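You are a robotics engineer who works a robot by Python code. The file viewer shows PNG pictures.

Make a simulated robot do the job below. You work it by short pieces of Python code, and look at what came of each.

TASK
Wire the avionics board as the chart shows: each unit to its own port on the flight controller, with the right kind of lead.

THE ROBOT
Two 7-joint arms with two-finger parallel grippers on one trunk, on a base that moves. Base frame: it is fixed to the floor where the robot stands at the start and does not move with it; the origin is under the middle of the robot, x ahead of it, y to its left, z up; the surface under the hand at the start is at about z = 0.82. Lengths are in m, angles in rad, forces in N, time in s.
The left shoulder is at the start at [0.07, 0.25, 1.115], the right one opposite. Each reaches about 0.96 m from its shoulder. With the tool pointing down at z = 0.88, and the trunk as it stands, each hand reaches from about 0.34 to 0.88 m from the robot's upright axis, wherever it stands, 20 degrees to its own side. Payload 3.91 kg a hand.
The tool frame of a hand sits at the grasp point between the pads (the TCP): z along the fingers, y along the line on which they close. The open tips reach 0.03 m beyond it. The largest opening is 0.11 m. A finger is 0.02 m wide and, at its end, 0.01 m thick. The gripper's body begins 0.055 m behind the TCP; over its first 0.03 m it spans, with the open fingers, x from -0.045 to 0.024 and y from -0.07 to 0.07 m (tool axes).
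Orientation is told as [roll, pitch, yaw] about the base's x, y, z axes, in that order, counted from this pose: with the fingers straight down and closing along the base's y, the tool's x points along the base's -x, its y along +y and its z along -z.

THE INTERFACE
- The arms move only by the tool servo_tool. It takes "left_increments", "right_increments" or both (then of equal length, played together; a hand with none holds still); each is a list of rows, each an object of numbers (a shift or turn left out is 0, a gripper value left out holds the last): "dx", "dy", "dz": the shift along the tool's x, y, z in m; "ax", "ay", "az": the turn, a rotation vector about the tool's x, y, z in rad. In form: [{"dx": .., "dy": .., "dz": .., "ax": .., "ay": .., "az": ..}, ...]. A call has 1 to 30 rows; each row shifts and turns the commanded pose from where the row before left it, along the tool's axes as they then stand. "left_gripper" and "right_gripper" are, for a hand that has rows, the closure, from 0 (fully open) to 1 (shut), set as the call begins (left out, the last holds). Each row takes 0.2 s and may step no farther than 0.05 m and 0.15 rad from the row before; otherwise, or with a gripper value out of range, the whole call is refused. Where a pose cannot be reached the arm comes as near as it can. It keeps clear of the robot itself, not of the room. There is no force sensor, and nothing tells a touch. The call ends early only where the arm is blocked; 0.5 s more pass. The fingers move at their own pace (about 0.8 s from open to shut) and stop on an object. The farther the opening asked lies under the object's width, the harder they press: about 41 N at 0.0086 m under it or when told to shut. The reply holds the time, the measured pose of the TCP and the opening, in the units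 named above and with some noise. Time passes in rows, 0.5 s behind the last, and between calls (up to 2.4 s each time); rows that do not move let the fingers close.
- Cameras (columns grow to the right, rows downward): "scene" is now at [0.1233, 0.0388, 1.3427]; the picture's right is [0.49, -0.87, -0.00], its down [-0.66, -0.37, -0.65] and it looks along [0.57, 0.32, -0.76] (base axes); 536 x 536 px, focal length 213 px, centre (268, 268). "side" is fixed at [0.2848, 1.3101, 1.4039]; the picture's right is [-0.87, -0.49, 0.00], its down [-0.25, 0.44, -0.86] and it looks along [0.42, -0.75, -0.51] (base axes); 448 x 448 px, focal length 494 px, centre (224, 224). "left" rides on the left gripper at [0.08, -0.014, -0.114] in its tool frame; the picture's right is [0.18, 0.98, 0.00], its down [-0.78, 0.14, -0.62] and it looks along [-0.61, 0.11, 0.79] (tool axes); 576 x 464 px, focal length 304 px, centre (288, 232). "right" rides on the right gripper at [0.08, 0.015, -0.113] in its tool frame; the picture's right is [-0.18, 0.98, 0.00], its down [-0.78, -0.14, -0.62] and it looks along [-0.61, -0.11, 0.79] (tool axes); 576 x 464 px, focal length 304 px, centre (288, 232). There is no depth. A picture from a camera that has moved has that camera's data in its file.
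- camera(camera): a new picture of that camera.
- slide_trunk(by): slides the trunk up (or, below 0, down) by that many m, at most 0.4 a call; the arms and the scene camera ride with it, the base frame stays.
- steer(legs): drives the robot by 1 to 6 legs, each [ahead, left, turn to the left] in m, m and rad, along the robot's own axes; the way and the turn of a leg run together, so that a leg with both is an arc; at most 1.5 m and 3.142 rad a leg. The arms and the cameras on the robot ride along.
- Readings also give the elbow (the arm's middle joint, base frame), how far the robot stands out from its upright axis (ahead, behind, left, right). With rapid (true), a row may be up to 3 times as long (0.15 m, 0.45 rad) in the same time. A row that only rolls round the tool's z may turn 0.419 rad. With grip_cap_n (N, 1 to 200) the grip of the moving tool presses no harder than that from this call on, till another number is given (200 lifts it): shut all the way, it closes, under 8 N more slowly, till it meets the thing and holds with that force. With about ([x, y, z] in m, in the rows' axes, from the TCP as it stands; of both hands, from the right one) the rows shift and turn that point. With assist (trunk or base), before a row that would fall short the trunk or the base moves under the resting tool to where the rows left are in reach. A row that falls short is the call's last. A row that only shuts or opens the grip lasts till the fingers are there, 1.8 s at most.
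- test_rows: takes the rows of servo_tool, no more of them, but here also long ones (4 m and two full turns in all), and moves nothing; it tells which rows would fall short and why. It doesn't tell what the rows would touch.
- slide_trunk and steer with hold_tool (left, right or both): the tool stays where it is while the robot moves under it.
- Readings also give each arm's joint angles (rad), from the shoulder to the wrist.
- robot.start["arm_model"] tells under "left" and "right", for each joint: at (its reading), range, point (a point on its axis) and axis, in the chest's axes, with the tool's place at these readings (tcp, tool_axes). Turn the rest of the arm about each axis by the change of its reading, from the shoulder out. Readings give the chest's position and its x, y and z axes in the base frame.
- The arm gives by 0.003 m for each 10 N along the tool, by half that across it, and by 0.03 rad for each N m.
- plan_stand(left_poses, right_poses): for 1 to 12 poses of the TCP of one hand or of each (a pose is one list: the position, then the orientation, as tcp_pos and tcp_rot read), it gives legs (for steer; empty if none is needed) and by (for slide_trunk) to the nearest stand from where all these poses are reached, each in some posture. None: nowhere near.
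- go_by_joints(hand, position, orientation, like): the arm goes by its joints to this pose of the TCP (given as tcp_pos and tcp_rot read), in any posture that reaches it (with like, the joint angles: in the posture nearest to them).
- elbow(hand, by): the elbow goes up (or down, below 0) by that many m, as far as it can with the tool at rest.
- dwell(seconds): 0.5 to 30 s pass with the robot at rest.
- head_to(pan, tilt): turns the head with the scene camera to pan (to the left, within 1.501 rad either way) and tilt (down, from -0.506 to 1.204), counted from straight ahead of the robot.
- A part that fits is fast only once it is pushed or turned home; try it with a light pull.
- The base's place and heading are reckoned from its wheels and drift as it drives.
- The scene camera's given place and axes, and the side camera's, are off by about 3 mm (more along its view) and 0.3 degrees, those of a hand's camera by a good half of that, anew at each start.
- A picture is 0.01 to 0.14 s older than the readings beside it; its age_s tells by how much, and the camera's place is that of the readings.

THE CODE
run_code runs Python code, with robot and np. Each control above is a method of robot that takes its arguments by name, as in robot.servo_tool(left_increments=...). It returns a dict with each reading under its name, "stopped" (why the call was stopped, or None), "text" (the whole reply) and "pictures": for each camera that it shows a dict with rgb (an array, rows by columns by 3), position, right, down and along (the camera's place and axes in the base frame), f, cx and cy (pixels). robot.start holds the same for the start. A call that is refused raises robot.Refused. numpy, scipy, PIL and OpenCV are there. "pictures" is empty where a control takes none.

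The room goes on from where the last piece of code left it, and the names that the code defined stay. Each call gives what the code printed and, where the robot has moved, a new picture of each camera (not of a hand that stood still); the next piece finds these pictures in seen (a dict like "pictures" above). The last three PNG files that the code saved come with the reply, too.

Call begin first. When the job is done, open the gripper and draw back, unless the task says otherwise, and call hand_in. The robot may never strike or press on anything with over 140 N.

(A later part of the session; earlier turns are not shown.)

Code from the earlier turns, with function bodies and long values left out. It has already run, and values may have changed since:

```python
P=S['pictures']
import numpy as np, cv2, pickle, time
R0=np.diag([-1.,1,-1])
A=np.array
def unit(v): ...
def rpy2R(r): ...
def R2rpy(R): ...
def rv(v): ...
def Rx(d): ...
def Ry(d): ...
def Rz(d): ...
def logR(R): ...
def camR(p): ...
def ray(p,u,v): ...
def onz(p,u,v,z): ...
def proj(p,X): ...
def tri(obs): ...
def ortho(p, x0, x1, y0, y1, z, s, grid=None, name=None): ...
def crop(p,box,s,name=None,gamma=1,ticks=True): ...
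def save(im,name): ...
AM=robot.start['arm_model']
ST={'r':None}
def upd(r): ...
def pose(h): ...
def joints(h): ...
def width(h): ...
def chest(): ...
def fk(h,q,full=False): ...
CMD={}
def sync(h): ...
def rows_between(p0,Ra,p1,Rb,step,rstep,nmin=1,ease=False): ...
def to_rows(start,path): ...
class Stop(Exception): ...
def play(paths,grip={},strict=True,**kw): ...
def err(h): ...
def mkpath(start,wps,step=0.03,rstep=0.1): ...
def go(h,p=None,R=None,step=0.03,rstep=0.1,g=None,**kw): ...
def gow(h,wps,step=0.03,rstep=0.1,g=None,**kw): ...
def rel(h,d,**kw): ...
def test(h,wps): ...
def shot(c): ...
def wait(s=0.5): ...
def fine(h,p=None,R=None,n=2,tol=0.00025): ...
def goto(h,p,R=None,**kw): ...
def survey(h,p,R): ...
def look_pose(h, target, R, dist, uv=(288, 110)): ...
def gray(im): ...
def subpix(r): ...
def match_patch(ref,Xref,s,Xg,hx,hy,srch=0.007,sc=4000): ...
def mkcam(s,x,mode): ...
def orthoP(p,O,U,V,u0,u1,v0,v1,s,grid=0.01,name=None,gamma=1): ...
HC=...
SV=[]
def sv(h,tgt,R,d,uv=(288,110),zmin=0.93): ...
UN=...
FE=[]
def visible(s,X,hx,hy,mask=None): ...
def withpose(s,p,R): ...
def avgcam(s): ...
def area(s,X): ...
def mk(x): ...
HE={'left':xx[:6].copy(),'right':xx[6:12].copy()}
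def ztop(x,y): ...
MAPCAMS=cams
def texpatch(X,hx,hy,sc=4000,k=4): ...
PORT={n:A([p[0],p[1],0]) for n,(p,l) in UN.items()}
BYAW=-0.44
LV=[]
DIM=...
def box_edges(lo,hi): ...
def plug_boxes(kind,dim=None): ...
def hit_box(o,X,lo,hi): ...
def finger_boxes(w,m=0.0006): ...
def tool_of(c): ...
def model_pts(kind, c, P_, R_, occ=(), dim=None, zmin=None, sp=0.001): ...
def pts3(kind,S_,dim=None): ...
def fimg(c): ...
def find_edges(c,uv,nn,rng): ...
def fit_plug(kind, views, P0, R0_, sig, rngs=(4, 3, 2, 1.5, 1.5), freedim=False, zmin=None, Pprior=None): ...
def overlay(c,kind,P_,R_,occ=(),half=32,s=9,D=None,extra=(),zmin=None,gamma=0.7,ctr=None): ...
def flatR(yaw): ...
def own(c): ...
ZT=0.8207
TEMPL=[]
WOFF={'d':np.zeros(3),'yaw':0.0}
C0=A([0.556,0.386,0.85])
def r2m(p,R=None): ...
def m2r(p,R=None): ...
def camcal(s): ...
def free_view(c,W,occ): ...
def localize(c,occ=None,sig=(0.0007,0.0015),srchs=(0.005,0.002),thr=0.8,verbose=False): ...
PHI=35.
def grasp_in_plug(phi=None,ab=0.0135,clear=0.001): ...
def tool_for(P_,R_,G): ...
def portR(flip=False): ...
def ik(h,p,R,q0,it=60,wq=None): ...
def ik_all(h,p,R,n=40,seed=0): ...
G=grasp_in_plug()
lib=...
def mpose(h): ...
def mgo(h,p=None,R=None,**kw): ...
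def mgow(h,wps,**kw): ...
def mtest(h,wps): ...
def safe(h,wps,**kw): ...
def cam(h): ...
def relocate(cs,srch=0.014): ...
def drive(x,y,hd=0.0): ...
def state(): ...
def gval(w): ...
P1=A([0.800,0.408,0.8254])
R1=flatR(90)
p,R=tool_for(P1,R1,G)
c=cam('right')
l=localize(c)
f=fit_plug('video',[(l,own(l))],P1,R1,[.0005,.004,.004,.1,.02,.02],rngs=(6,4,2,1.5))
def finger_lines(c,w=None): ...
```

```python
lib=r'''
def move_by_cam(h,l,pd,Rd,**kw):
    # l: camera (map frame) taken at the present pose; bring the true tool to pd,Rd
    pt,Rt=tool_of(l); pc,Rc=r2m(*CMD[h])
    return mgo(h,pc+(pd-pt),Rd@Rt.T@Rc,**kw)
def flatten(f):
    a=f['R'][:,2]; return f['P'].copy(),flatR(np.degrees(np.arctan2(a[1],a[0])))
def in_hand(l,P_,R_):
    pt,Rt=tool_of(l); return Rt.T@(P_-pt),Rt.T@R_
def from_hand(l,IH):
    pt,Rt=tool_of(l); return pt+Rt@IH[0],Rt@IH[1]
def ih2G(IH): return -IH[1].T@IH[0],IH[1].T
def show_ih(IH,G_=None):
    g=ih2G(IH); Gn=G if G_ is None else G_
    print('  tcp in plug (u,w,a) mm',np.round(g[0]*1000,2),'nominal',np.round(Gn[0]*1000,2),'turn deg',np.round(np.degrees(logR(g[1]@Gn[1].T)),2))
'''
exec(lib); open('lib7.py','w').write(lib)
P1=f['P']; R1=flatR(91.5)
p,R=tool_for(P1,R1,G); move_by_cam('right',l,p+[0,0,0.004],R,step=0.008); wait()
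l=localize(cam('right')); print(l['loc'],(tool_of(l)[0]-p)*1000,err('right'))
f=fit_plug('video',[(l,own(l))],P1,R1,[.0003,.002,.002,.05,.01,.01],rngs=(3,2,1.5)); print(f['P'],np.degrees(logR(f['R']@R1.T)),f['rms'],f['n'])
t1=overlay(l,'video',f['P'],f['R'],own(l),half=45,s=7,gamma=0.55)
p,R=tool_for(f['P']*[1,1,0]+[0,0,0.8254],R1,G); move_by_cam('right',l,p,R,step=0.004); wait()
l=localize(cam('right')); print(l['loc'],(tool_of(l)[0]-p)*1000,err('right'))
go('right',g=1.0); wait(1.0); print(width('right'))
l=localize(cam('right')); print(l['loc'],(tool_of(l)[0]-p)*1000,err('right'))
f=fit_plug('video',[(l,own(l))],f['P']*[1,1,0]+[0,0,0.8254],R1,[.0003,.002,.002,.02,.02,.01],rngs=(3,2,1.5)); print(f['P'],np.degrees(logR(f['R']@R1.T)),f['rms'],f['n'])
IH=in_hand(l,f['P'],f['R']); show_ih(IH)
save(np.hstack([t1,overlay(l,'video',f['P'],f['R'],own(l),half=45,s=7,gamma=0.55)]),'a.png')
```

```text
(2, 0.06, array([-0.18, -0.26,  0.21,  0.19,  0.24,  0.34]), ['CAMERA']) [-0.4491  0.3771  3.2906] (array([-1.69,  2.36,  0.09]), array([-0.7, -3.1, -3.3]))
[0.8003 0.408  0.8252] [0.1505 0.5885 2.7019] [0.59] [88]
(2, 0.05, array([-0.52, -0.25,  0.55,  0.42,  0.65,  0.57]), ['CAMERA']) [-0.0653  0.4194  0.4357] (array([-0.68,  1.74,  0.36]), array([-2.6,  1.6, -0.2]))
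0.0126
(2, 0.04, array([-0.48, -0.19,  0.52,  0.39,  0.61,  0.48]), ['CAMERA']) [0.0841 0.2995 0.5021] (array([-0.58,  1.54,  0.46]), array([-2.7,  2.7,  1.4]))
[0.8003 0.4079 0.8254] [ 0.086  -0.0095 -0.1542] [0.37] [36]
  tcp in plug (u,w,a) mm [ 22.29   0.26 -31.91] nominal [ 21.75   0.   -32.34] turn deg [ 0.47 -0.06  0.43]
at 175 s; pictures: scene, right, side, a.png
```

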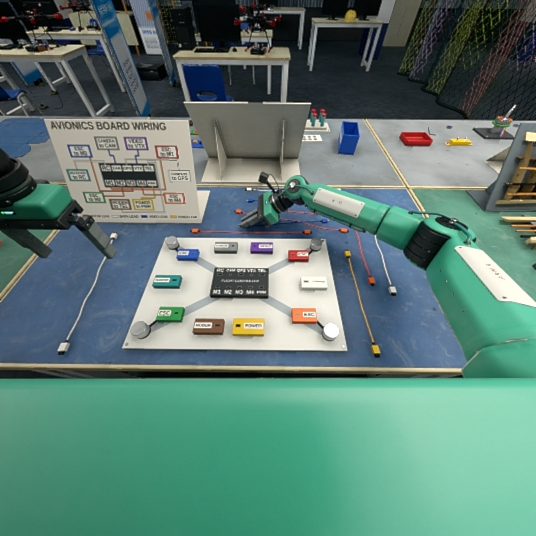

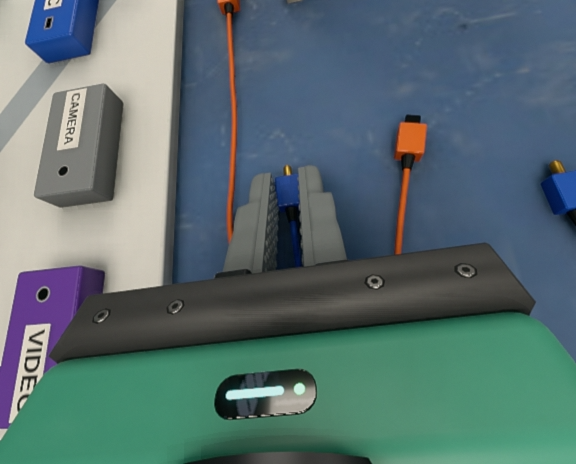

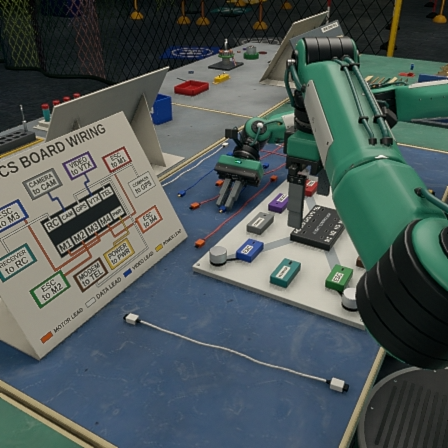

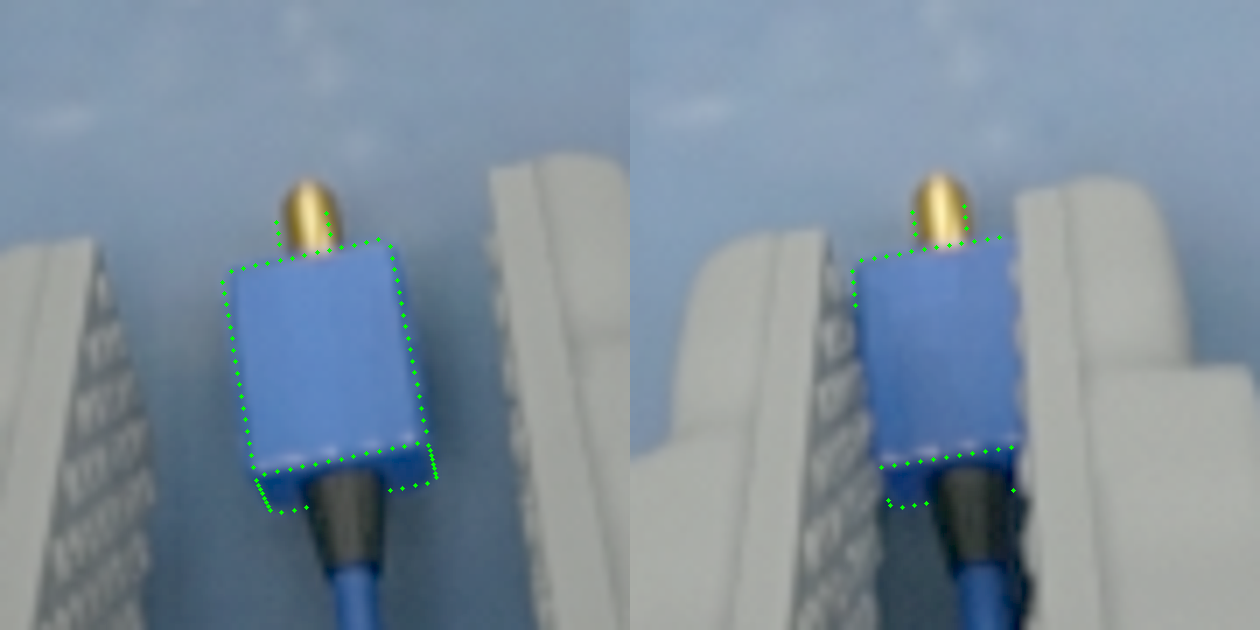

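```python
def plug_wp(P_,R_,IH): return tool_for(A(P_,float),R_,ih2G(IH))
Rp=portR(); X=PORT['VIDEO']
wps=[plug_wp([0.800,0.400,0.865],R1,IH),plug_wp([0.76,0.37,0.885],R1@rv(logR(R1.T@Rp)*0.5),IH),plug_wp([0.72,0.355,0.885],Rp,IH),plug_wp(X+[0,0,0.02],Rp,IH)]
safe('right',wps,step=0.015,rstep=0.08); wait(); state()
l=localize(cam('right')); print(l['loc'])
Ph,Rh=from_hand(l,IH); print((Ph-X)*1000)
f=fit_plug('video',[(l,own(l))],Ph,Rh,[.0003,.001,.001,.02,.02,.02],rngs=(3,2,1.5)); show_ih(in_hand(l,f['P'],f['R'])); print(f['rms'],f['n'])
save(overlay(l,'video',Ph,Rh,own(l),half=70,s=7,gamma=0.6),'a.png')
crop(shot('scene'),(200,150,400,300),6,'b.png')
```

```text
left [0.4997 0.6606 1.0613] [ 0. -0. -0.] w 0.1102 q [ 1.848  1.353 -1.426  2.311  1.897 -1.833  0.998] el [0.2859 0.9474 1.1483]
right [0.6576 0.3537 0.9029] [ -0. -35.  -1.] w 0.013 q [ 1.838  0.148 -1.993  1.95  -2.079  1.306 -1.182] el [0.573  0.02   1.2159]
base [0.1222, 0.3099, 0.005] chest z 1.1201 clock 183.1
(5, 0.05, array([-0.28, -0.4 ,  0.03,  0.07, -0.12, -1.62]), ['CAMERA', 'VIDEO', 'red'])
[-1.5834  1.2085 20.5203]
  tcp in plug (u,w,a) mm [ 22.63   0.08 -31.27] nominal [ 21.75   0.   -32.34] turn deg [ 1.07 -0.6   0.49]
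[0.49] [51]
at 183 s; pictures: scene, right, side, a.png, b.png
```

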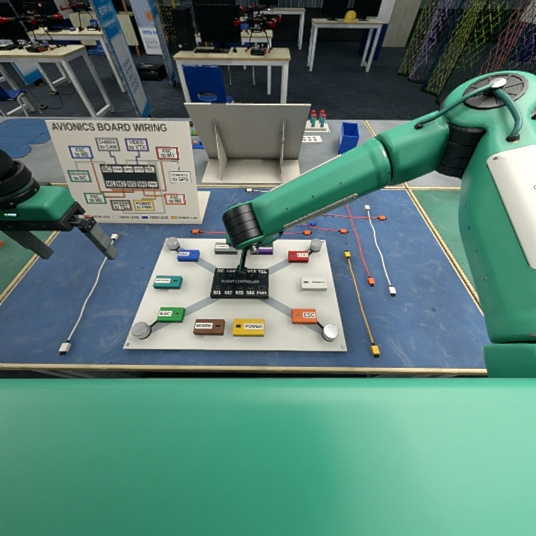

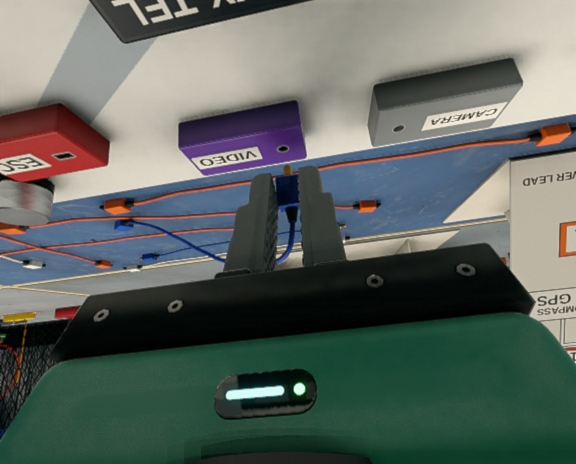

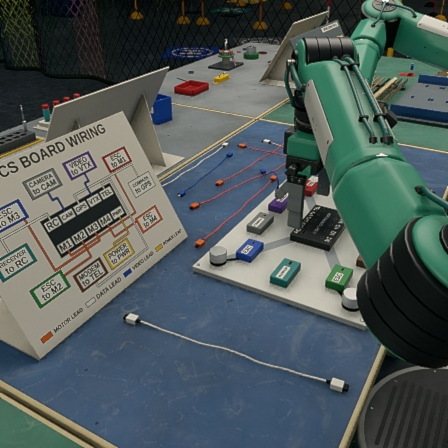

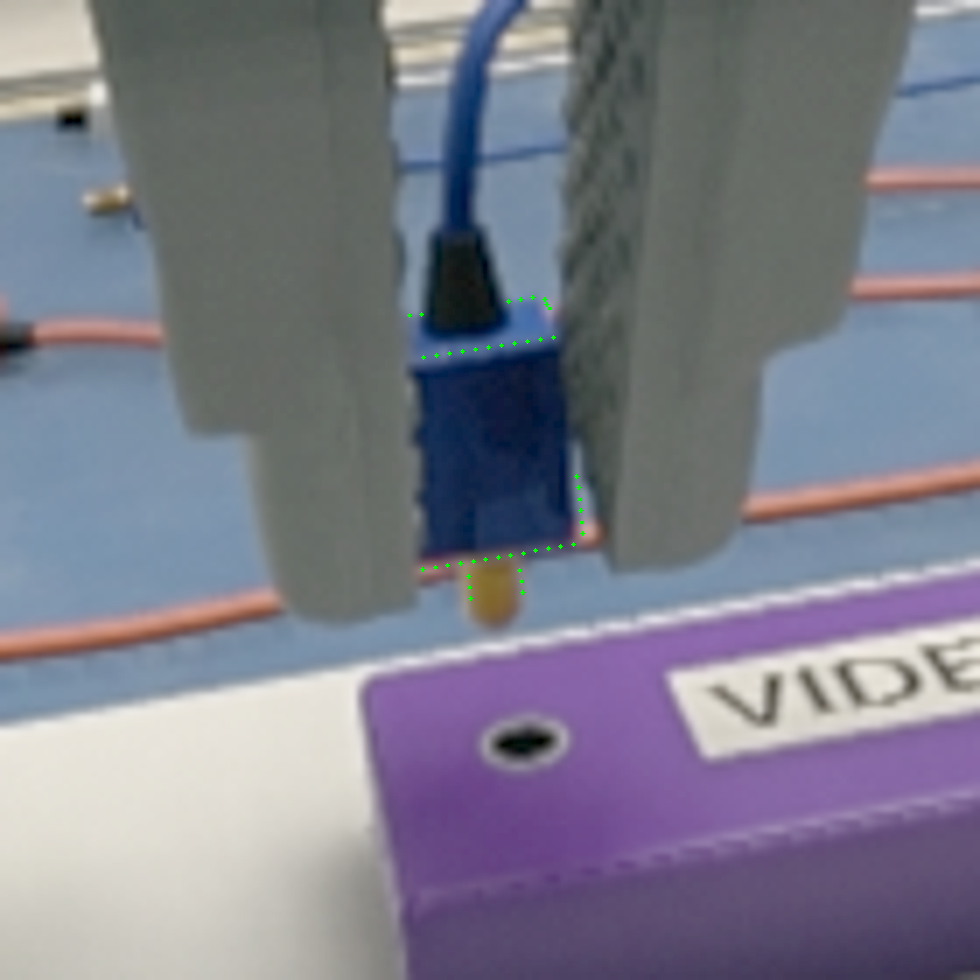

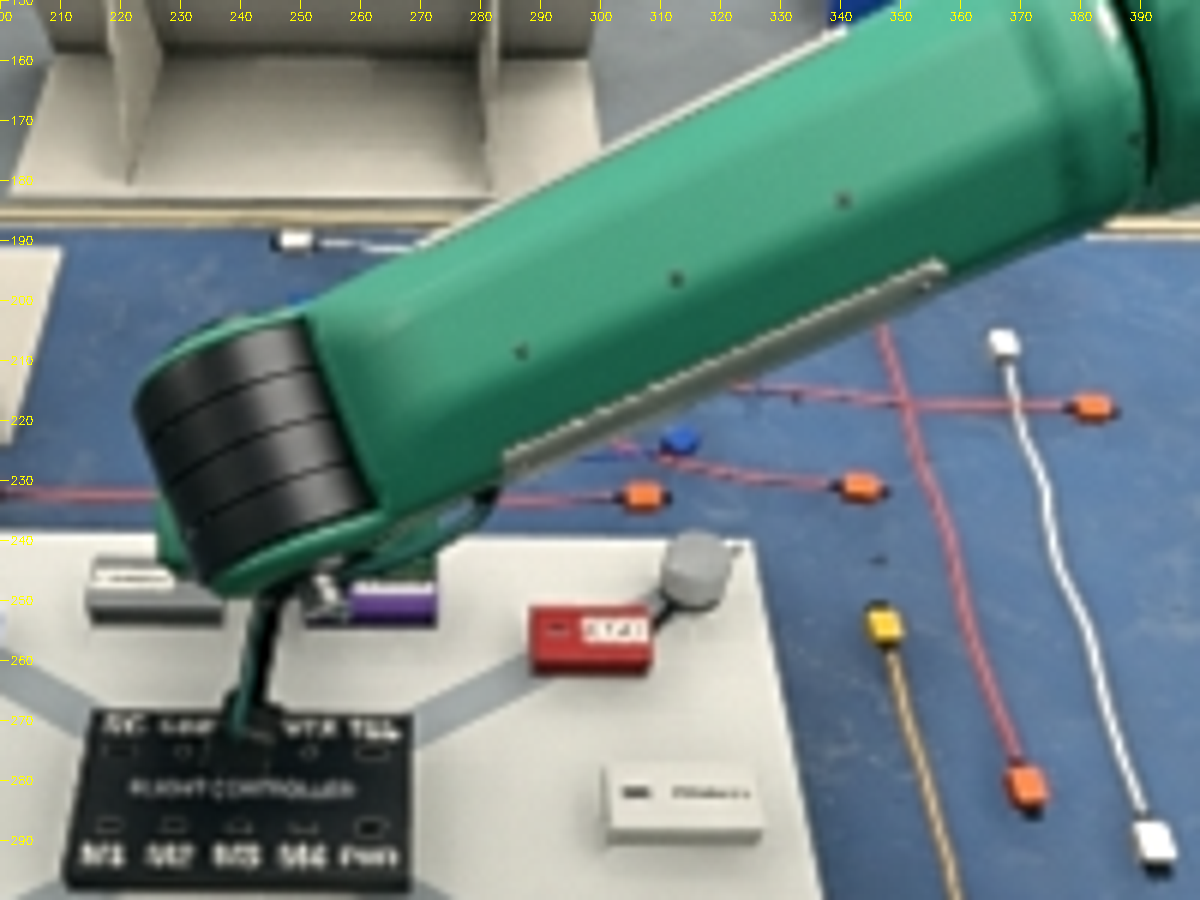

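```python
print(tri([(P['side'],122.2,111.1),(P['scene'],259.3,126.8)]))
print(tri([(P['side'],187.3,236),(P['scene'],243.8,202)]))
print(onz(P['side'],38.9,359.6,0.821))
sc=shot('scene')
print(tri([(P['scene'],180,110.8),(sc,45,118.5)]))
print('far stand',onz(P['scene'],263.5,176,0.825),onz(P['scene'],343.5,198,0.825),tri([(P['scene'],364.5,130),(sc,309,103)]))
print('can',tri([(P['side'],218,250.5),(P['scene'],215,204.5)]))
```

```text
(array([0.9544, 0.5378, 1.08  ]), [array([1.41, 4.25]), array([ 0.47, -2.66])])
(array([0.805 , 0.5382, 0.825 ]), [array([1.24, 2.03]), array([ 0.44, -1.13])])
[0.8189 0.9565 0.821 ]
(array([0.9888, 0.9938, 1.0699]), [array([ 0.13, -0.89]), array([0.31, 1.42])])
far stand [1.0463 0.579  0.825 ] [1.0395 0.1624 0.825 ] (array([1.1419, 0.1726, 1.0657]), [array([ 0.27, -0.64]), array([-0.14,  0.79])])
can (array([0.6908, 0.5994, 0.858 ]), [array([1.7 , 2.47]), array([ 0.58, -1.36])])
at 183 s; pictures: none, as the robot has not moved
```

```python
lib=r'''
def boxpts(lo,hi,n):
    return np.stack(np.meshgrid(*[np.linspace(lo[k],hi[k],n[k]) for k in range(3)],indexing='ij'),-1).reshape(-1,3)
def hand_pts(h,w):
    yc=HC[h][0][1]
    F=np.r_[boxpts([-.01,w/2,-.055],[.01,w/2+.011,.03],(2,2,6)),boxpts([-.01,-w/2-.011,-.055],[.01,-w/2,.03],(2,2,6))]
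    B=np.r_[boxpts([-.028,-.07,-.106],[.024,.07,-.055],(3,7,3)),boxpts([-.045,-.017,-.097],[-.028,.017,-.058],(2,2,2)),boxpts([.07,yc-.016,-.142],[.106,yc+.016,-.106],(2,2,2))]
    return F,B
def sd_box(X,lo,hi):
    q=np.maximum(A(lo)-X,X-A(hi)); return np.linalg.norm(np.maximum(q,0),axis=-1)+np.minimum(q.max(-1),0)
CANS=[(0.5563+a*0.135+0.0077*b*0.215,0.3863+b*0.215-0.0077*a*0.135) for a in(-1,1) for b in(-1,1)]
def unit_boxes():
    B=[('FC',[0.511,0.309,0.82],[0.601,0.464,0.851])]
    for n in UN:
        X=PORT[n]; L=0.045 if n in('blue','red','green','orange') else 0.056; sg=np.sign(UN[n][1][1]-UN[n][0][1]); ys=sorted([X[1]-sg*0.014,X[1]+sg*L])
        B.append((n,[X[0]-0.018,ys[0],0.82],[X[0]+0.018,ys[1],0.851]))
    return B
UB=unit_boxes(); PLUGGED=[]
def sdf(X):
    D={'table':sd_box(X,[0.335,-2,0.7],[2,2,ZT]),'board':sd_box(X,[0.385,0.133,0.82],[0.728,0.64,0.831])}
    for n,lo,hi in UB: D[n]=sd_box(X,lo,hi)
    for n in PLUGGED: D['plug '+n]=sd_box(X,PORT[n]-[.005,.007,0],PORT[n]+[.005,.007,.02])
    D['can']=np.min([np.maximum(np.linalg.norm(X[:,:2]-c_,axis=1)-0.018,X[:,2]-0.862) for c_ in CANS],0)
    nrm=unit([-0.26,0,0.15]); D['chart']=np.max([(X-[0.803,0,0.82])@nrm,0.533-X[:,1],X[:,1]-1.0,X[:,2]-1.085,X[:,0]-1.0],0)
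    D['stand']=np.minimum(sd_box(X,[1.035,0.15,0.82],[1.3,0.59,0.83]),sd_box(X,[1.07,0.15,0.82],[1.3,0.59,1.08]))
    return D
def clearance(h,p,R,w,el=None):
    F,B=hand_pts(h,w); out={}
    sp=[(p+R@A([0,0,z]),r_) for z,r_ in((-0.125,0.036),(-0.19,0.052))]
    if el is not None: sp+=[(sp[1][0]+(el-sp[1][0])*t,0.045+0.035*t) for t in np.linspace(0.1,1,10)]
    for nm,X,r_ in(('finger',p+F@R.T,0),('body',p+B@R.T,0),('arm',A([s[0] for s in sp]),A([s[1] for s in sp]))):
        D=sdf(X); k=min(D,key=lambda k:(D[k]-r_).min()); out[nm]=(round(float((D[k]-r_).min()),4),k)
    return out
def fullwps(h,wps):
    out=[]; pm,Rm=r2m(*CMD[h])
    for p,R in wps:
        pm=pm if p is None else A(p,float); Rm=Rm if R is None else R; out.append((pm,Rm))
    return out
def path_clear(h,wps,w=None):
    w=width(h) if w is None else w; best={}; q=joints(h); c_,Rc=chest()
    for p,R in mkpath(r2m(*CMD[h]),fullwps(h,wps),0.012,0.08):
        q2=ik(h,*m2r(p,R),q,it=15); q=q if q2 is None else q2
        el=r2m(c_+Rc@fk(h,q,True)[2][3])
        for k,v in clearance(h,p,R,w,el).items():
            if k not in best or v[0]<best[k][0]: best[k]=v
    return best
def safe(h,wps,lim=(0.0,0.008,0.02),**kw):
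    t=mtest(h,wps)
    if 'every row' not in t: raise Stop(t)
    w=width(h)
    if kw.get('g') is not None: w=max(w,(1-kw['g'])*0.11)
    b=path_clear(h,wps,w)
    if b['finger'][0]<lim[0] or b['body'][0]<lim[1] or b['arm'][0]<lim[2]: raise Stop(str(b))
    return mgow(h,wps,**kw)
def hand_gap(pa,Ra,wa,ha,pb,Rb,wb,hb):
    def pts(p,R,w,h):
        F,B=hand_pts(h,w); X=p+np.r_[F,B,[[0,0,-.125],[0,0,-.19]]]@R.T; r_=np.zeros(len(X)); r_[-2:]=(0.036,0.052); return X,r_
    X,r1=pts(pa,Ra,wa,ha); Y,r2=pts(pb,Rb,wb,hb)
    return float((np.linalg.norm(X[:,None]-Y[None],axis=-1)-r1[:,None]-r2[None]).min())
def other(h): return 'left' if h=='right' else 'right'
def outline(n,k=0):
    sz={'motor':(0.003,0.0055),'data':(0.0033,0.007),'power':(0.0044,0.0065)}; kd=KIND[n]; X=PORT[n]
    if kd=='video': t=np.linspace(0,2*np.pi,24); return X+0.0039*np.c_[np.cos(t),np.sin(t),0*t]
    return X+A([[a*sz[kd][0],b*sz[kd][1],0] for a,b in((1,1),(1,-1),(-1,-1),(-1,1))])@Rz(BYAW).T
KIND={n:'motor' for n in PORT}; KIND.update({n:'video' for n in('CAMERA','VIDEO','CAM','VTX')}); KIND.update({n:'data' for n in('RECEIVER','COMPASS','MODEM','RC','GPS','TEL')}); KIND.update(POWER='power',PWR='power')
'''
exec(lib); open('lib8.py','w').write(lib)
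for R in (Rz(-10)@Rx(-55)@R0,Rz(-20)@Rx(-55)@R0,Rz(0)@Rx(-55)@R0):
    p=look_pose('left',X+[0,0,0.012],R,0.20,(288,90)); cp=p+R@HC['left'][0]
    print(p,cp,clearance('left',p,R,0.0,A([0.5,0.8,1.15])),hand_gap(p,R,0,'left',*mpose('right'),0.013,'right'),mtest('left',[([0.62,0.56,1.0],Rx(-30)@R0),(p,R)]))
```

```text
[0.728  0.4149 0.9036] [0.6644 0.5128 0.9808] {'finger': (0.0311, 'CAMERA'), 'body': (0.0438, 'CAMERA'), 'arm': (0.0773, 'can')} 0.03532258370152079 every row is in reach
[0.7382 0.4058 0.9036] [0.6926 0.5132 0.9808] {'finger': (0.0372, 'CAMERA'), 'body': (0.0381, 'chart'), 'arm': (0.0543, 'chart')} 0.03801708824905049 every row is in reach
[0.7164 0.4221 0.9036] [0.6368 0.5075 0.9808] {'finger': (0.0273, 'CAMERA'), 'body': (0.0368, 'blue'), 'arm': (0.0773, 'can')} 0.033048889657250224 every row is in reach
at 183 s; pictures: scene, side
```

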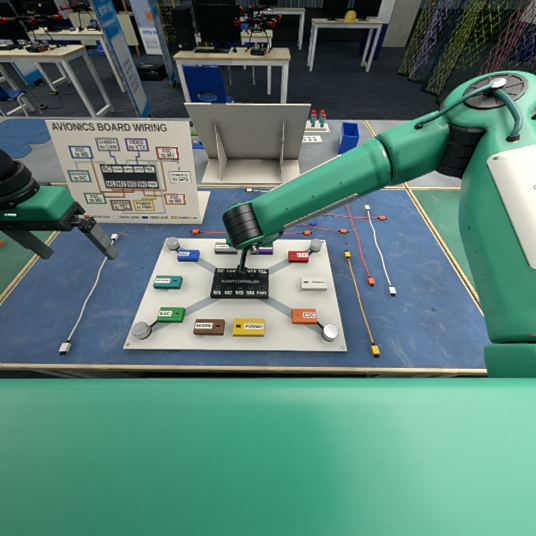

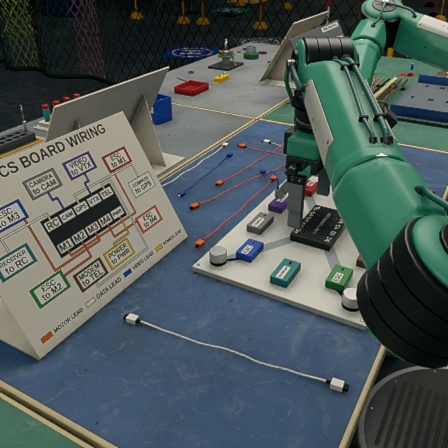

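```python
R=Rz(-10)@Rx(-58)@R0; p=look_pose('left',X+[0,0,0.012],R,0.205,(288,90))
mgo('left',g=1.0)
safe('left',[([0.64,0.56,1.0],Rx(-30)@R0),(p+[0,0.04,0.03],R),(p,R)],step=0.02); wait(1)
lib=r'''
def two_view(h,kind,IH,sig=(.001,.001,.001,.02,.02,.02),zmin=None,useobs=True):
    c1=cam(h); l1=localize(c1); o1=own(l1); vw=[(l1,o1)]
    if useobs:
        c2=cam(other(h)); l2=localize(c2,own(c2)+o1); vw.append((l2,own(l2)+o1))
    Ph,Rh=from_hand(l1,IH); f=fit_plug(kind,vw,Ph,Rh,list(sig),rngs=(3,2,1.5,1.5),zmin=zmin)
    f['vw']=vw; f['IH']=in_hand(l1,f['P'],f['R']); return f
def report(f,n,Rp):
    print(' loc',[v[0]['loc'][:3] for v in f['vw']],'rms',f['rms'],'n',f['n'])
    tip=f['P']+f['R'][:,2]*0.0075
    print(' front-port mm',np.round((f['P']-PORT[n])*1000,2),'tip',np.round((tip-PORT[n])*1000,2),'tilt deg',np.round(np.degrees(logR(f['R']@Rp.T)),2)); show_ih(f['IH'])
def tiles2(f,n,half=36,s=8,zmin=None,gamma=0.65):
    return np.hstack([overlay(c,f['kind'],f['P'],f['R'],o,half=half,s=s,extra=[(outline(n),(255,0,0))],zmin=zmin,gamma=gamma) for c,o in f['vw']])
'''
exec(lib); open('lib9.py','w').write(lib)
f=two_view('right','video',IH); report(f,'VIDEO',Rp); save(tiles2(f,'VIDEO',44,8),'a.png')
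```

```text
loc [(5, 0.05, array([-0.28, -0.4 ,  0.01,  0.03, -0.12, -1.62])), (2, 0.04, array([ 0.36, -0.28,  0.36, -0.33, -0.24,  0.09]))] rms [0.53, 0.41] n [53, 36]
 front-port mm [-0.9  1.6 20.7] tip [-0.87  1.69 13.21] tilt deg [ 0.71 -0.21 -0.41]
  tcp in plug (u,w,a) mm [ 22.81   0.07 -31.8 ] nominal [ 21.75   0.   -32.34] turn deg [ 1.13  0.2  -0.02]
at 190 s; pictures: scene, left, side, a.png
```

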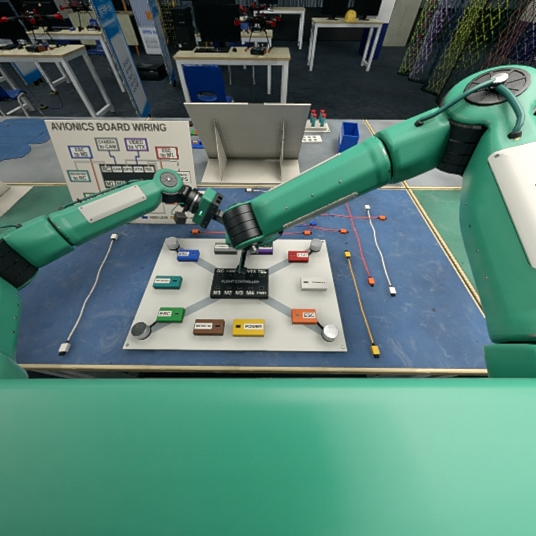

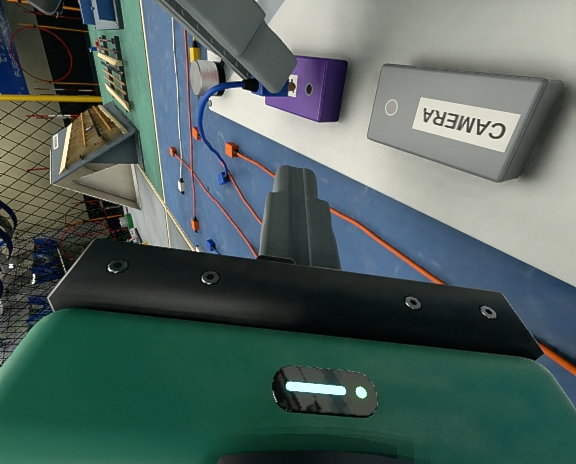

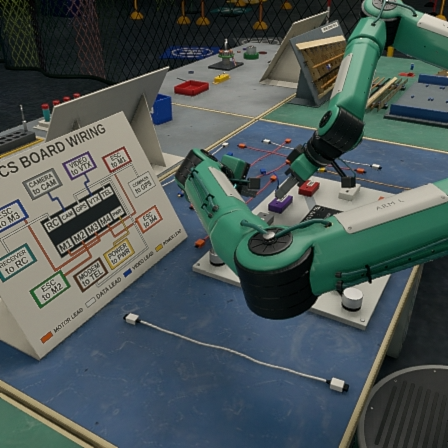

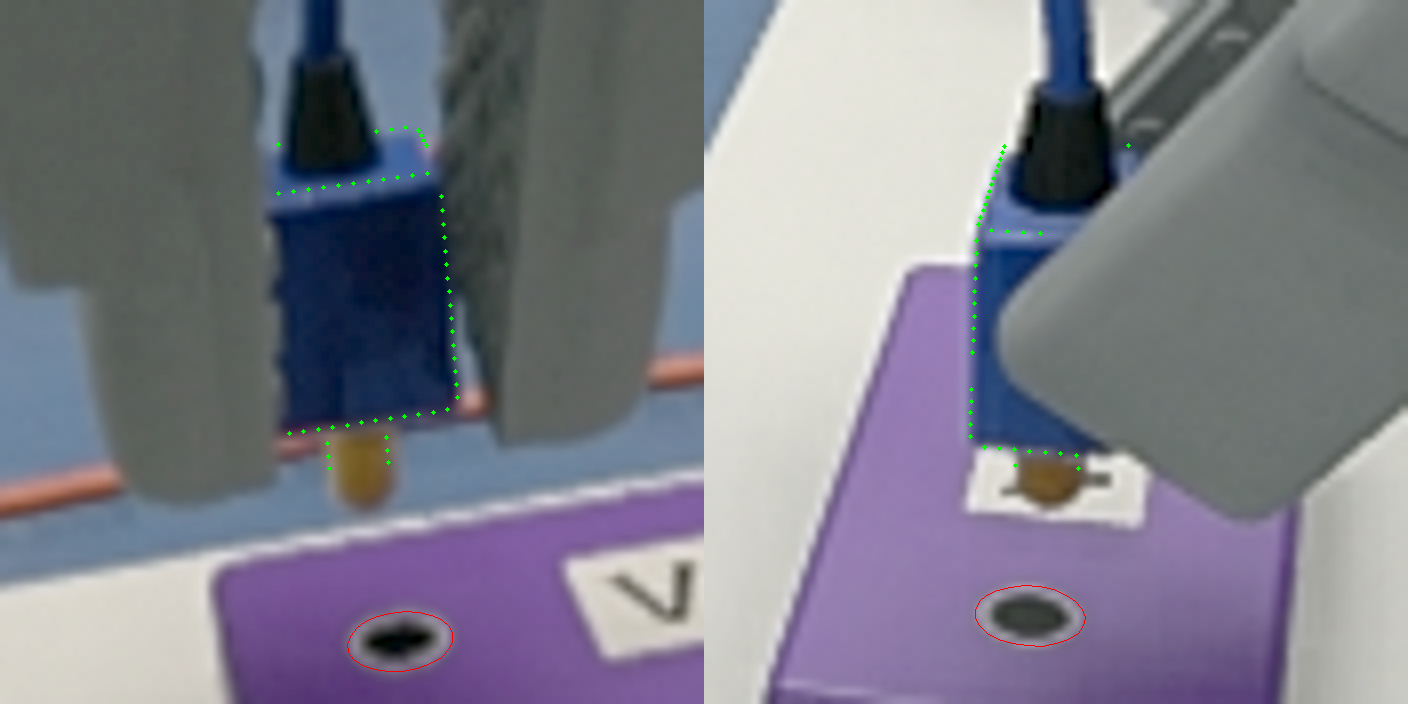

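```python
def align(h,n,f,Rp,hgt,**kw):
    l=f['vw'][0][0]; p,R=plug_wp(PORT[n]+[0,0,hgt],Rp,f['IH']); move_by_cam(h,l,p,R,step=0.005,**kw); wait()
align('right','VIDEO',f,Rp,0.010); f=two_view('right','video',f['IH'],sig=(.0004,.0004,.0004,.01,.01,.01)); report(f,'VIDEO',Rp)
align('right','VIDEO',f,Rp,0.0090); f=two_view('right','video',f['IH'],sig=(.0004,.0004,.0004,.01,.01,.01)); report(f,'VIDEO',Rp)
IH=f['IH']; T=[tiles2(f,'VIDEO',24,7)]
z0=f['P'][2]-PORT['VIDEO'][2]; tot=0
for dz in (0.002,0.002,0.002):
    rel('right',[0,0,-dz]); wait(); tot+=dz
    f=two_view('right','video',IH,sig=(.0004,.0004,.0004,.01,.01,.01),zmin=0.8515); Ph,_=from_hand(f['vw'][0][0],IH)
    print('ordered',round((z0-tot)*1000,2),'hand says',np.round((Ph-PORT['VIDEO'])*1000,2),'err',err('right')[0]); report(f,'VIDEO',Rp); T.append(tiles2(f,'VIDEO',24,7))
save(np.vstack([np.hstack(T[:2]),np.hstack(T[2:])]),'a.png')
```

```text
loc [(3, 0.03, array([ 0.01, -0.81,  0.14, -0.88, -0.11, -0.4 ])), (2, 0.04, array([ 0.36, -0.25,  0.34, -0.3 , -0.24,  0.1 ]))] rms [0.51, 0.33] n [49, 33]
 front-port mm [-0.18  1.37 10.39] tip [-0.24  1.36  2.89] tilt deg [-0.06  0.42  0.25]
  tcp in plug (u,w,a) mm [ 23.06   0.05 -31.8 ] nominal [ 21.75   0.   -32.34] turn deg [ 0.98 -0.39  0.17]
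 loc [(3, 0.04, array([-0.79, -0.59,  0.79, -0.33, -0.25, -0.35])), (2, 0.04, array([ 0.36, -0.26,  0.36, -0.32, -0.24,  0.09]))] rms [0.52, 0.41] n [53, 36]
 front-port mm [ 0.57 -0.37  8.95] tip [ 0.53 -0.39  1.45] tilt deg [-0.1   0.29  0.49]
  tcp in plug (u,w,a) mm [ 23.2    0.14 -31.78] nominal [ 21.75   0.   -32.34] turn deg [ 0.97 -0.68  0.35]
ordered 6.95 hand says [0.24 0.27 8.07] err [-0.45  1.64  2.01]
 loc [(4, 0.04, array([-0.61, -0.17,  0.22, -0.07,  0.43, -0.73])), (2, 0.04, array([ 0.39, -0.22,  0.34, -0.29, -0.25,  0.11]))] rms [0.49, 0.34] n [52, 31]
 front-port mm [0.18 0.29 8.14] tip [0.15 0.28 0.64] tilt deg [-0.04  0.15  0.74]
  tcp in plug (u,w,a) mm [ 23.07   0.19 -31.74] nominal [ 21.75   0.   -32.34] turn deg [ 0.95 -0.57  0.53]
ordered 4.95 hand says [0.19 0.28 6.58] err [-0.95  2.24  1.01]
 loc [(4, 0.06, array([-0.72, -0.05,  1.46,  1.25, -0.24, -0.52])), (2, 0.03, array([ 0.38, -0.35,  0.38, -0.37, -0.25,  0.07]))] rms [0.47, 0.41] n [51, 32]
 front-port mm [0.14 0.3  6.63] tip [ 0.16  0.29 -0.87] tilt deg [-0.1  -0.15  0.49]
  tcp in plug (u,w,a) mm [ 23.09   0.22 -31.76] nominal [ 21.75   0.   -32.34] turn deg [ 1.   -0.58  0.54]
ordered 2.95 hand says [0.17 0.3  5.77] err [-0.35  3.44  1.71]
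 loc [(4, 0.05, array([-1.09, -0.46,  1.14, -0.26, -0.69, -0.67])), (2, 0.04, array([ 0.37, -0.28,  0.36, -0.32, -0.24,  0.08]))] rms [0.49, 0.37] n [51, 33]
 front-port mm [0.11 0.36 5.84] tip [ 0.13  0.35 -1.66] tilt deg [-0.01 -0.22  0.43]
  tcp in plug (u,w,a) mm [ 23.08   0.23 -31.74] nominal [ 21.75   0.   -32.34] turn deg [ 1.07 -0.59  0.56]
at 195 s; pictures: scene, right, side, a.png
```

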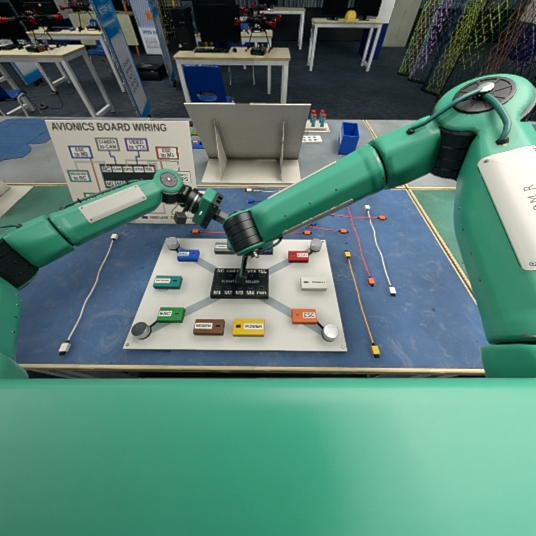

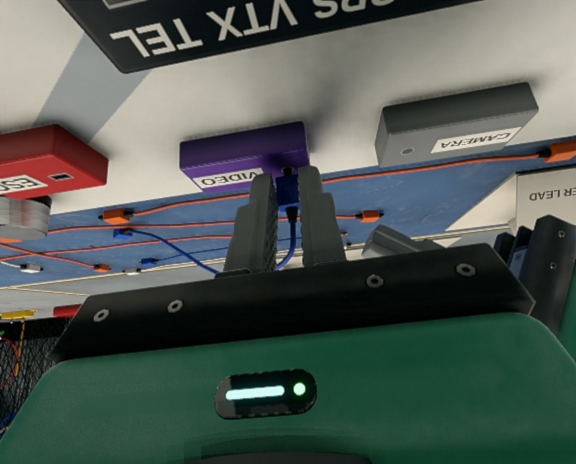

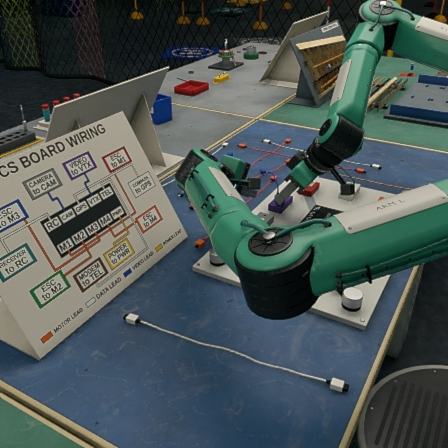

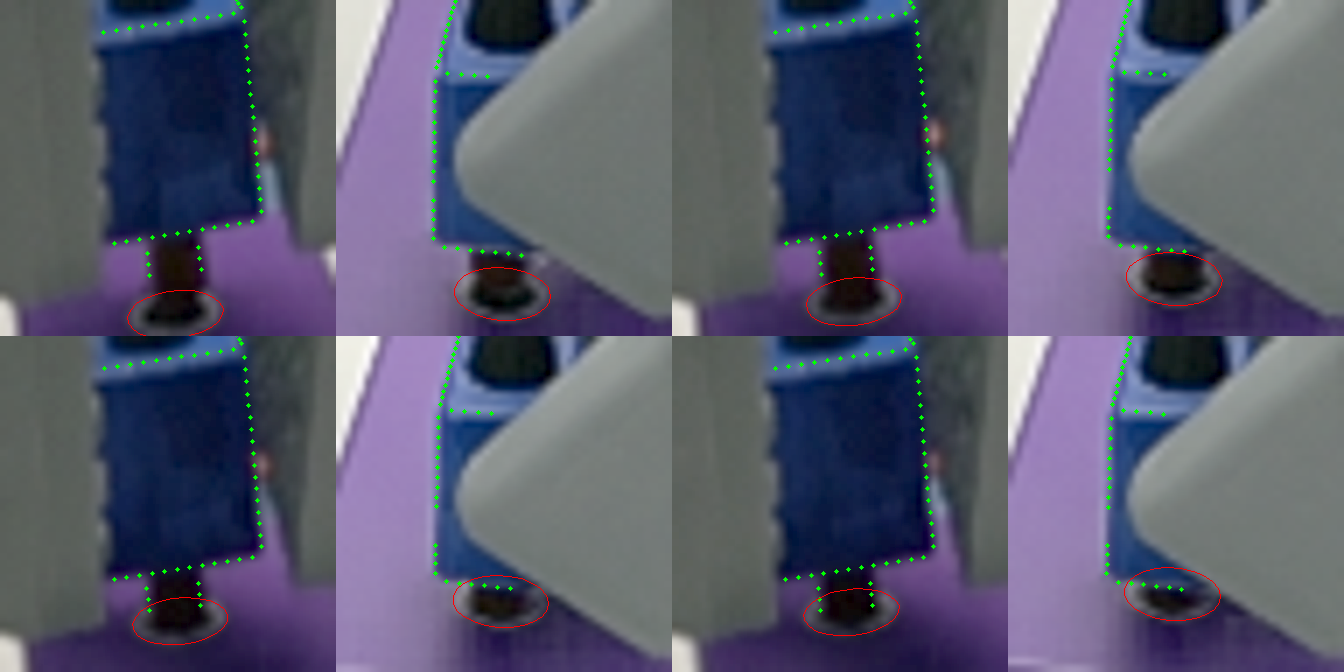

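```python
T=[]
for k in range(6):
    dz=0.002; rel('right',[0,0,-dz]); wait(); tot+=dz
    f=two_view('right','video',IH,sig=(.0004,.0004,.0004,.01,.01,.01),zmin=0.8515); Ph,_=from_hand(f['vw'][0][0],IH); d=(Ph-PORT['VIDEO'])
    print('ordered',round((z0-tot)*1000,2),'hand says',np.round(d*1000,2),'fit',np.round((f['P']-PORT['VIDEO'])*1000,2),'err',err('right'),f['vw'][0][0]['loc'][:2]); T.append(tiles2(f,'VIDEO',24,7))
    if d[2]-(z0-tot)>0.007 or (d[2]<0.0003 and k>0): break
while len(T)%2: T.append(T[0]*0)
save(np.vstack([np.hstack(T[i:i+2]) for i in range(0,len(T),2)]),'a.png')
```

```text
ordered 0.95 hand says [0.18 0.3  4.62] fit [0.11 0.36 4.49] err (array([-0.75,  2.24,  3.31]), array([ 1.6, -7.4,  3.2])) (4, 0.06)
ordered -1.05 hand says [0.15 0.3  2.14] fit [0.11 0.31 1.94] err (array([-2.05,  1.84,  3.51]), array([-0. , -8.4, -0. ])) (4, 0.04)
ordered -3.05 hand says [0.14 0.3  0.28] fit [0.15 0.32 0.  ] err (array([-0.75,  3.34,  3.81]), array([ 0. , -8.4,  2. ])) (5, 0.05)
at 199 s; pictures: scene, right, side, a.png
```

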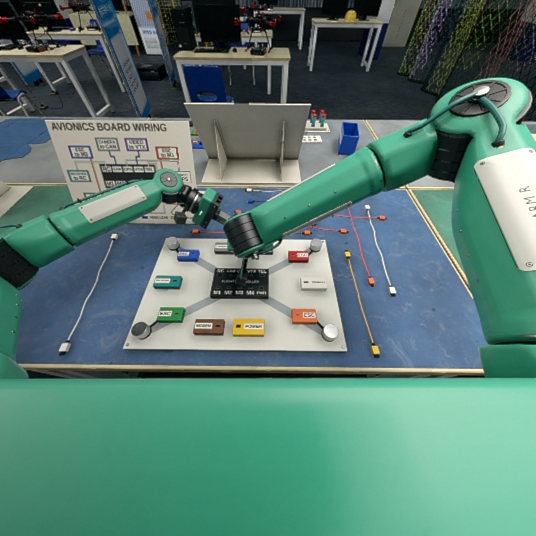

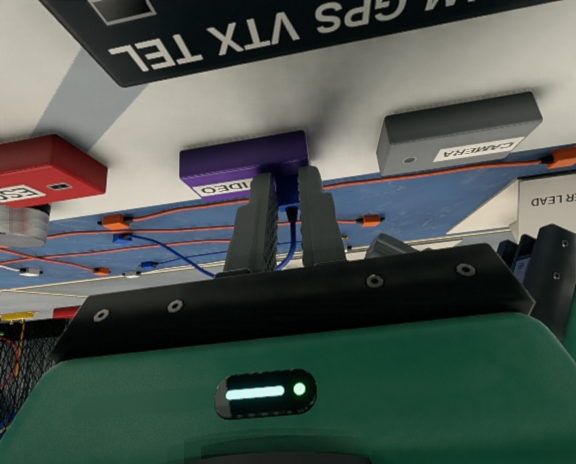

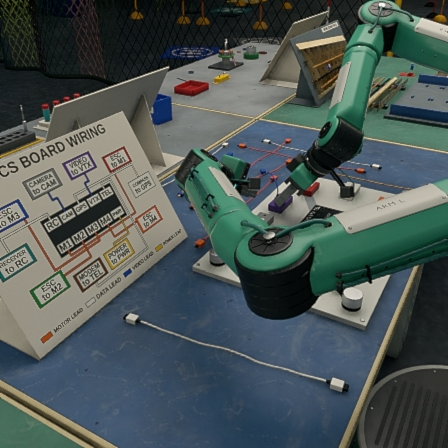

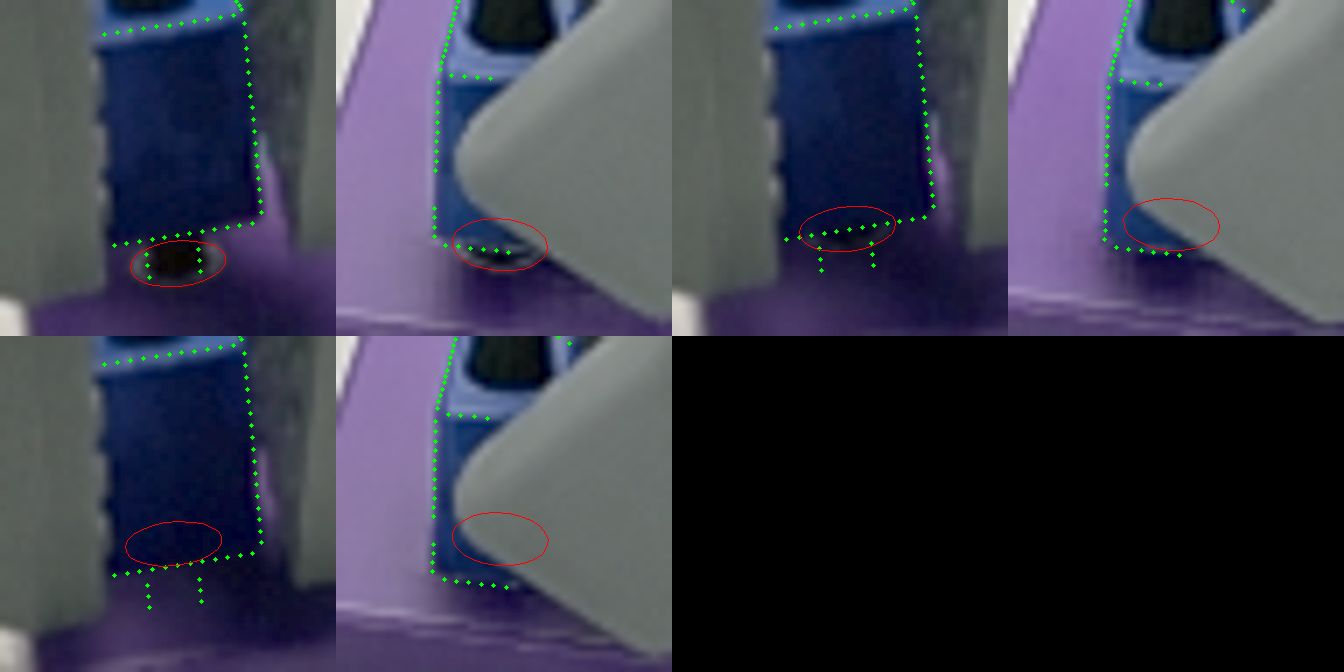

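```python
def depth(h,n,IH):
    l=localize(cam(h)); Ph,_=from_hand(l,IH); return Ph-PORT[n],l
for dz in (0.001,0.0015,-0.003,-0.0025,-0.001,0.001):
    rel('right',[0,0,-dz]); wait(); tot+=dz; d,l=depth('right','VIDEO',IH)
    print('ordered',round((z0-tot)*1000,2),'hand says',np.round(d*1000,2),'err',err('right'),l['loc'][:2])
```

```text
ordered -4.05 hand says [ 0.11  0.3  -0.09] err (array([-0.75,  3.34,  4.41]), array([-0. , -8.4, -0. ])) (5, 0.03)
ordered -5.55 hand says [ 0.12  0.32 -0.13] err (array([-1.65,  2.14,  5.11]), array([  0.8, -12.4,   1.6])) (5, 0.05)
ordered -2.55 hand says [ 0.12  0.29 -0.11] err (array([-1.45,  1.94,  2.31]), array([ 2.4, -5.4,  3.7])) (5, 0.03)
ordered -0.05 hand says [ 0.2   0.27 -0.15] err (array([-1.25,  1.94, -0.09]), array([ 4.1, -2.4,  4.9])) (4, 0.05)
ordered 0.95 hand says [ 0.15  0.27 -0.1 ] err (array([-1.15,  1.94, -0.99]), array([2.4, 3.6, 4.7])) (4, 0.03)
ordered -0.05 hand says [ 0.19  0.26 -0.1 ] err (array([-1.25,  1.94,  0.01]), array([4.1, 0.6, 3.9])) (4, 0.06)
at 204 s; pictures: scene, side
```

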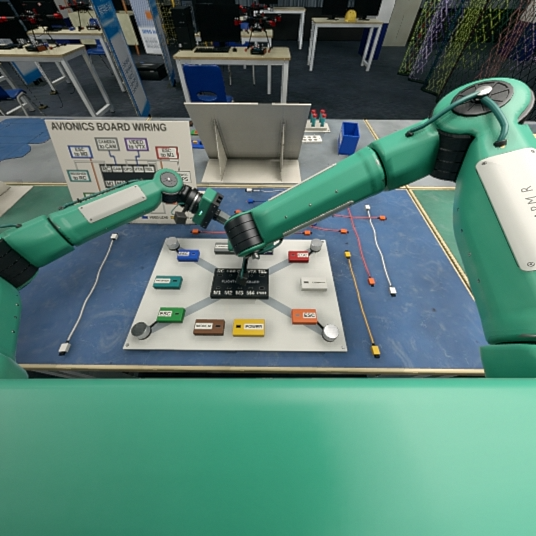

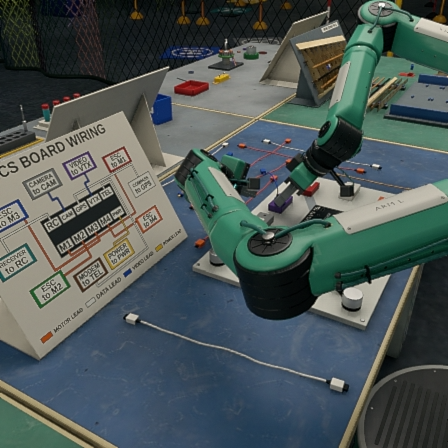

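```python
def release(h,w=0.021,back=0.04):
    go(h,g=gval(w)); wait(0.5); p,R=CMD[h]; go(h,p-R[:,2]*back,R,step=0.01)
release('right'); PLUGGED.append('VIDEO'); wait()
s=cam('left'); save(np.rot90(crop(s,(120,0,420,300),3,None,0.7,False),3).copy(),'a.png')
p,R=mpose('left'); safe('left',[(p+[-0.02,0.06,0.05],R),([0.60,0.60,1.06],Rx(-20)@R0)])
safe('right',[([0.60,0.33,1.02],Ry(-25)@R0)]); wait(); state()
save(crop(cam('right'),(0,0,576,300),2.4,None,0.7,False)[::-1,::-1].copy(),'b.png')
```

```text
left [0.5989 0.6007 1.0601] [-20.   0.  -0.] w 0.0 q [ 1.695  1.19  -1.374  2.04   1.974 -1.559  0.899] el [0.3504 0.9249 1.1427]
right [0.5969 0.3311 1.0188] [ -0. -25.   0.] w 0.0206 q [ 2.012  0.278 -1.775  2.072 -1.669  1.395 -1.339] el [ 0.5469 -0.0282  1.2816]
base [0.1222, 0.3099, 0.005] chest z 1.1185 clock 211.9
at 212 s; pictures: scene, right, left, side, a.png, b.png
```

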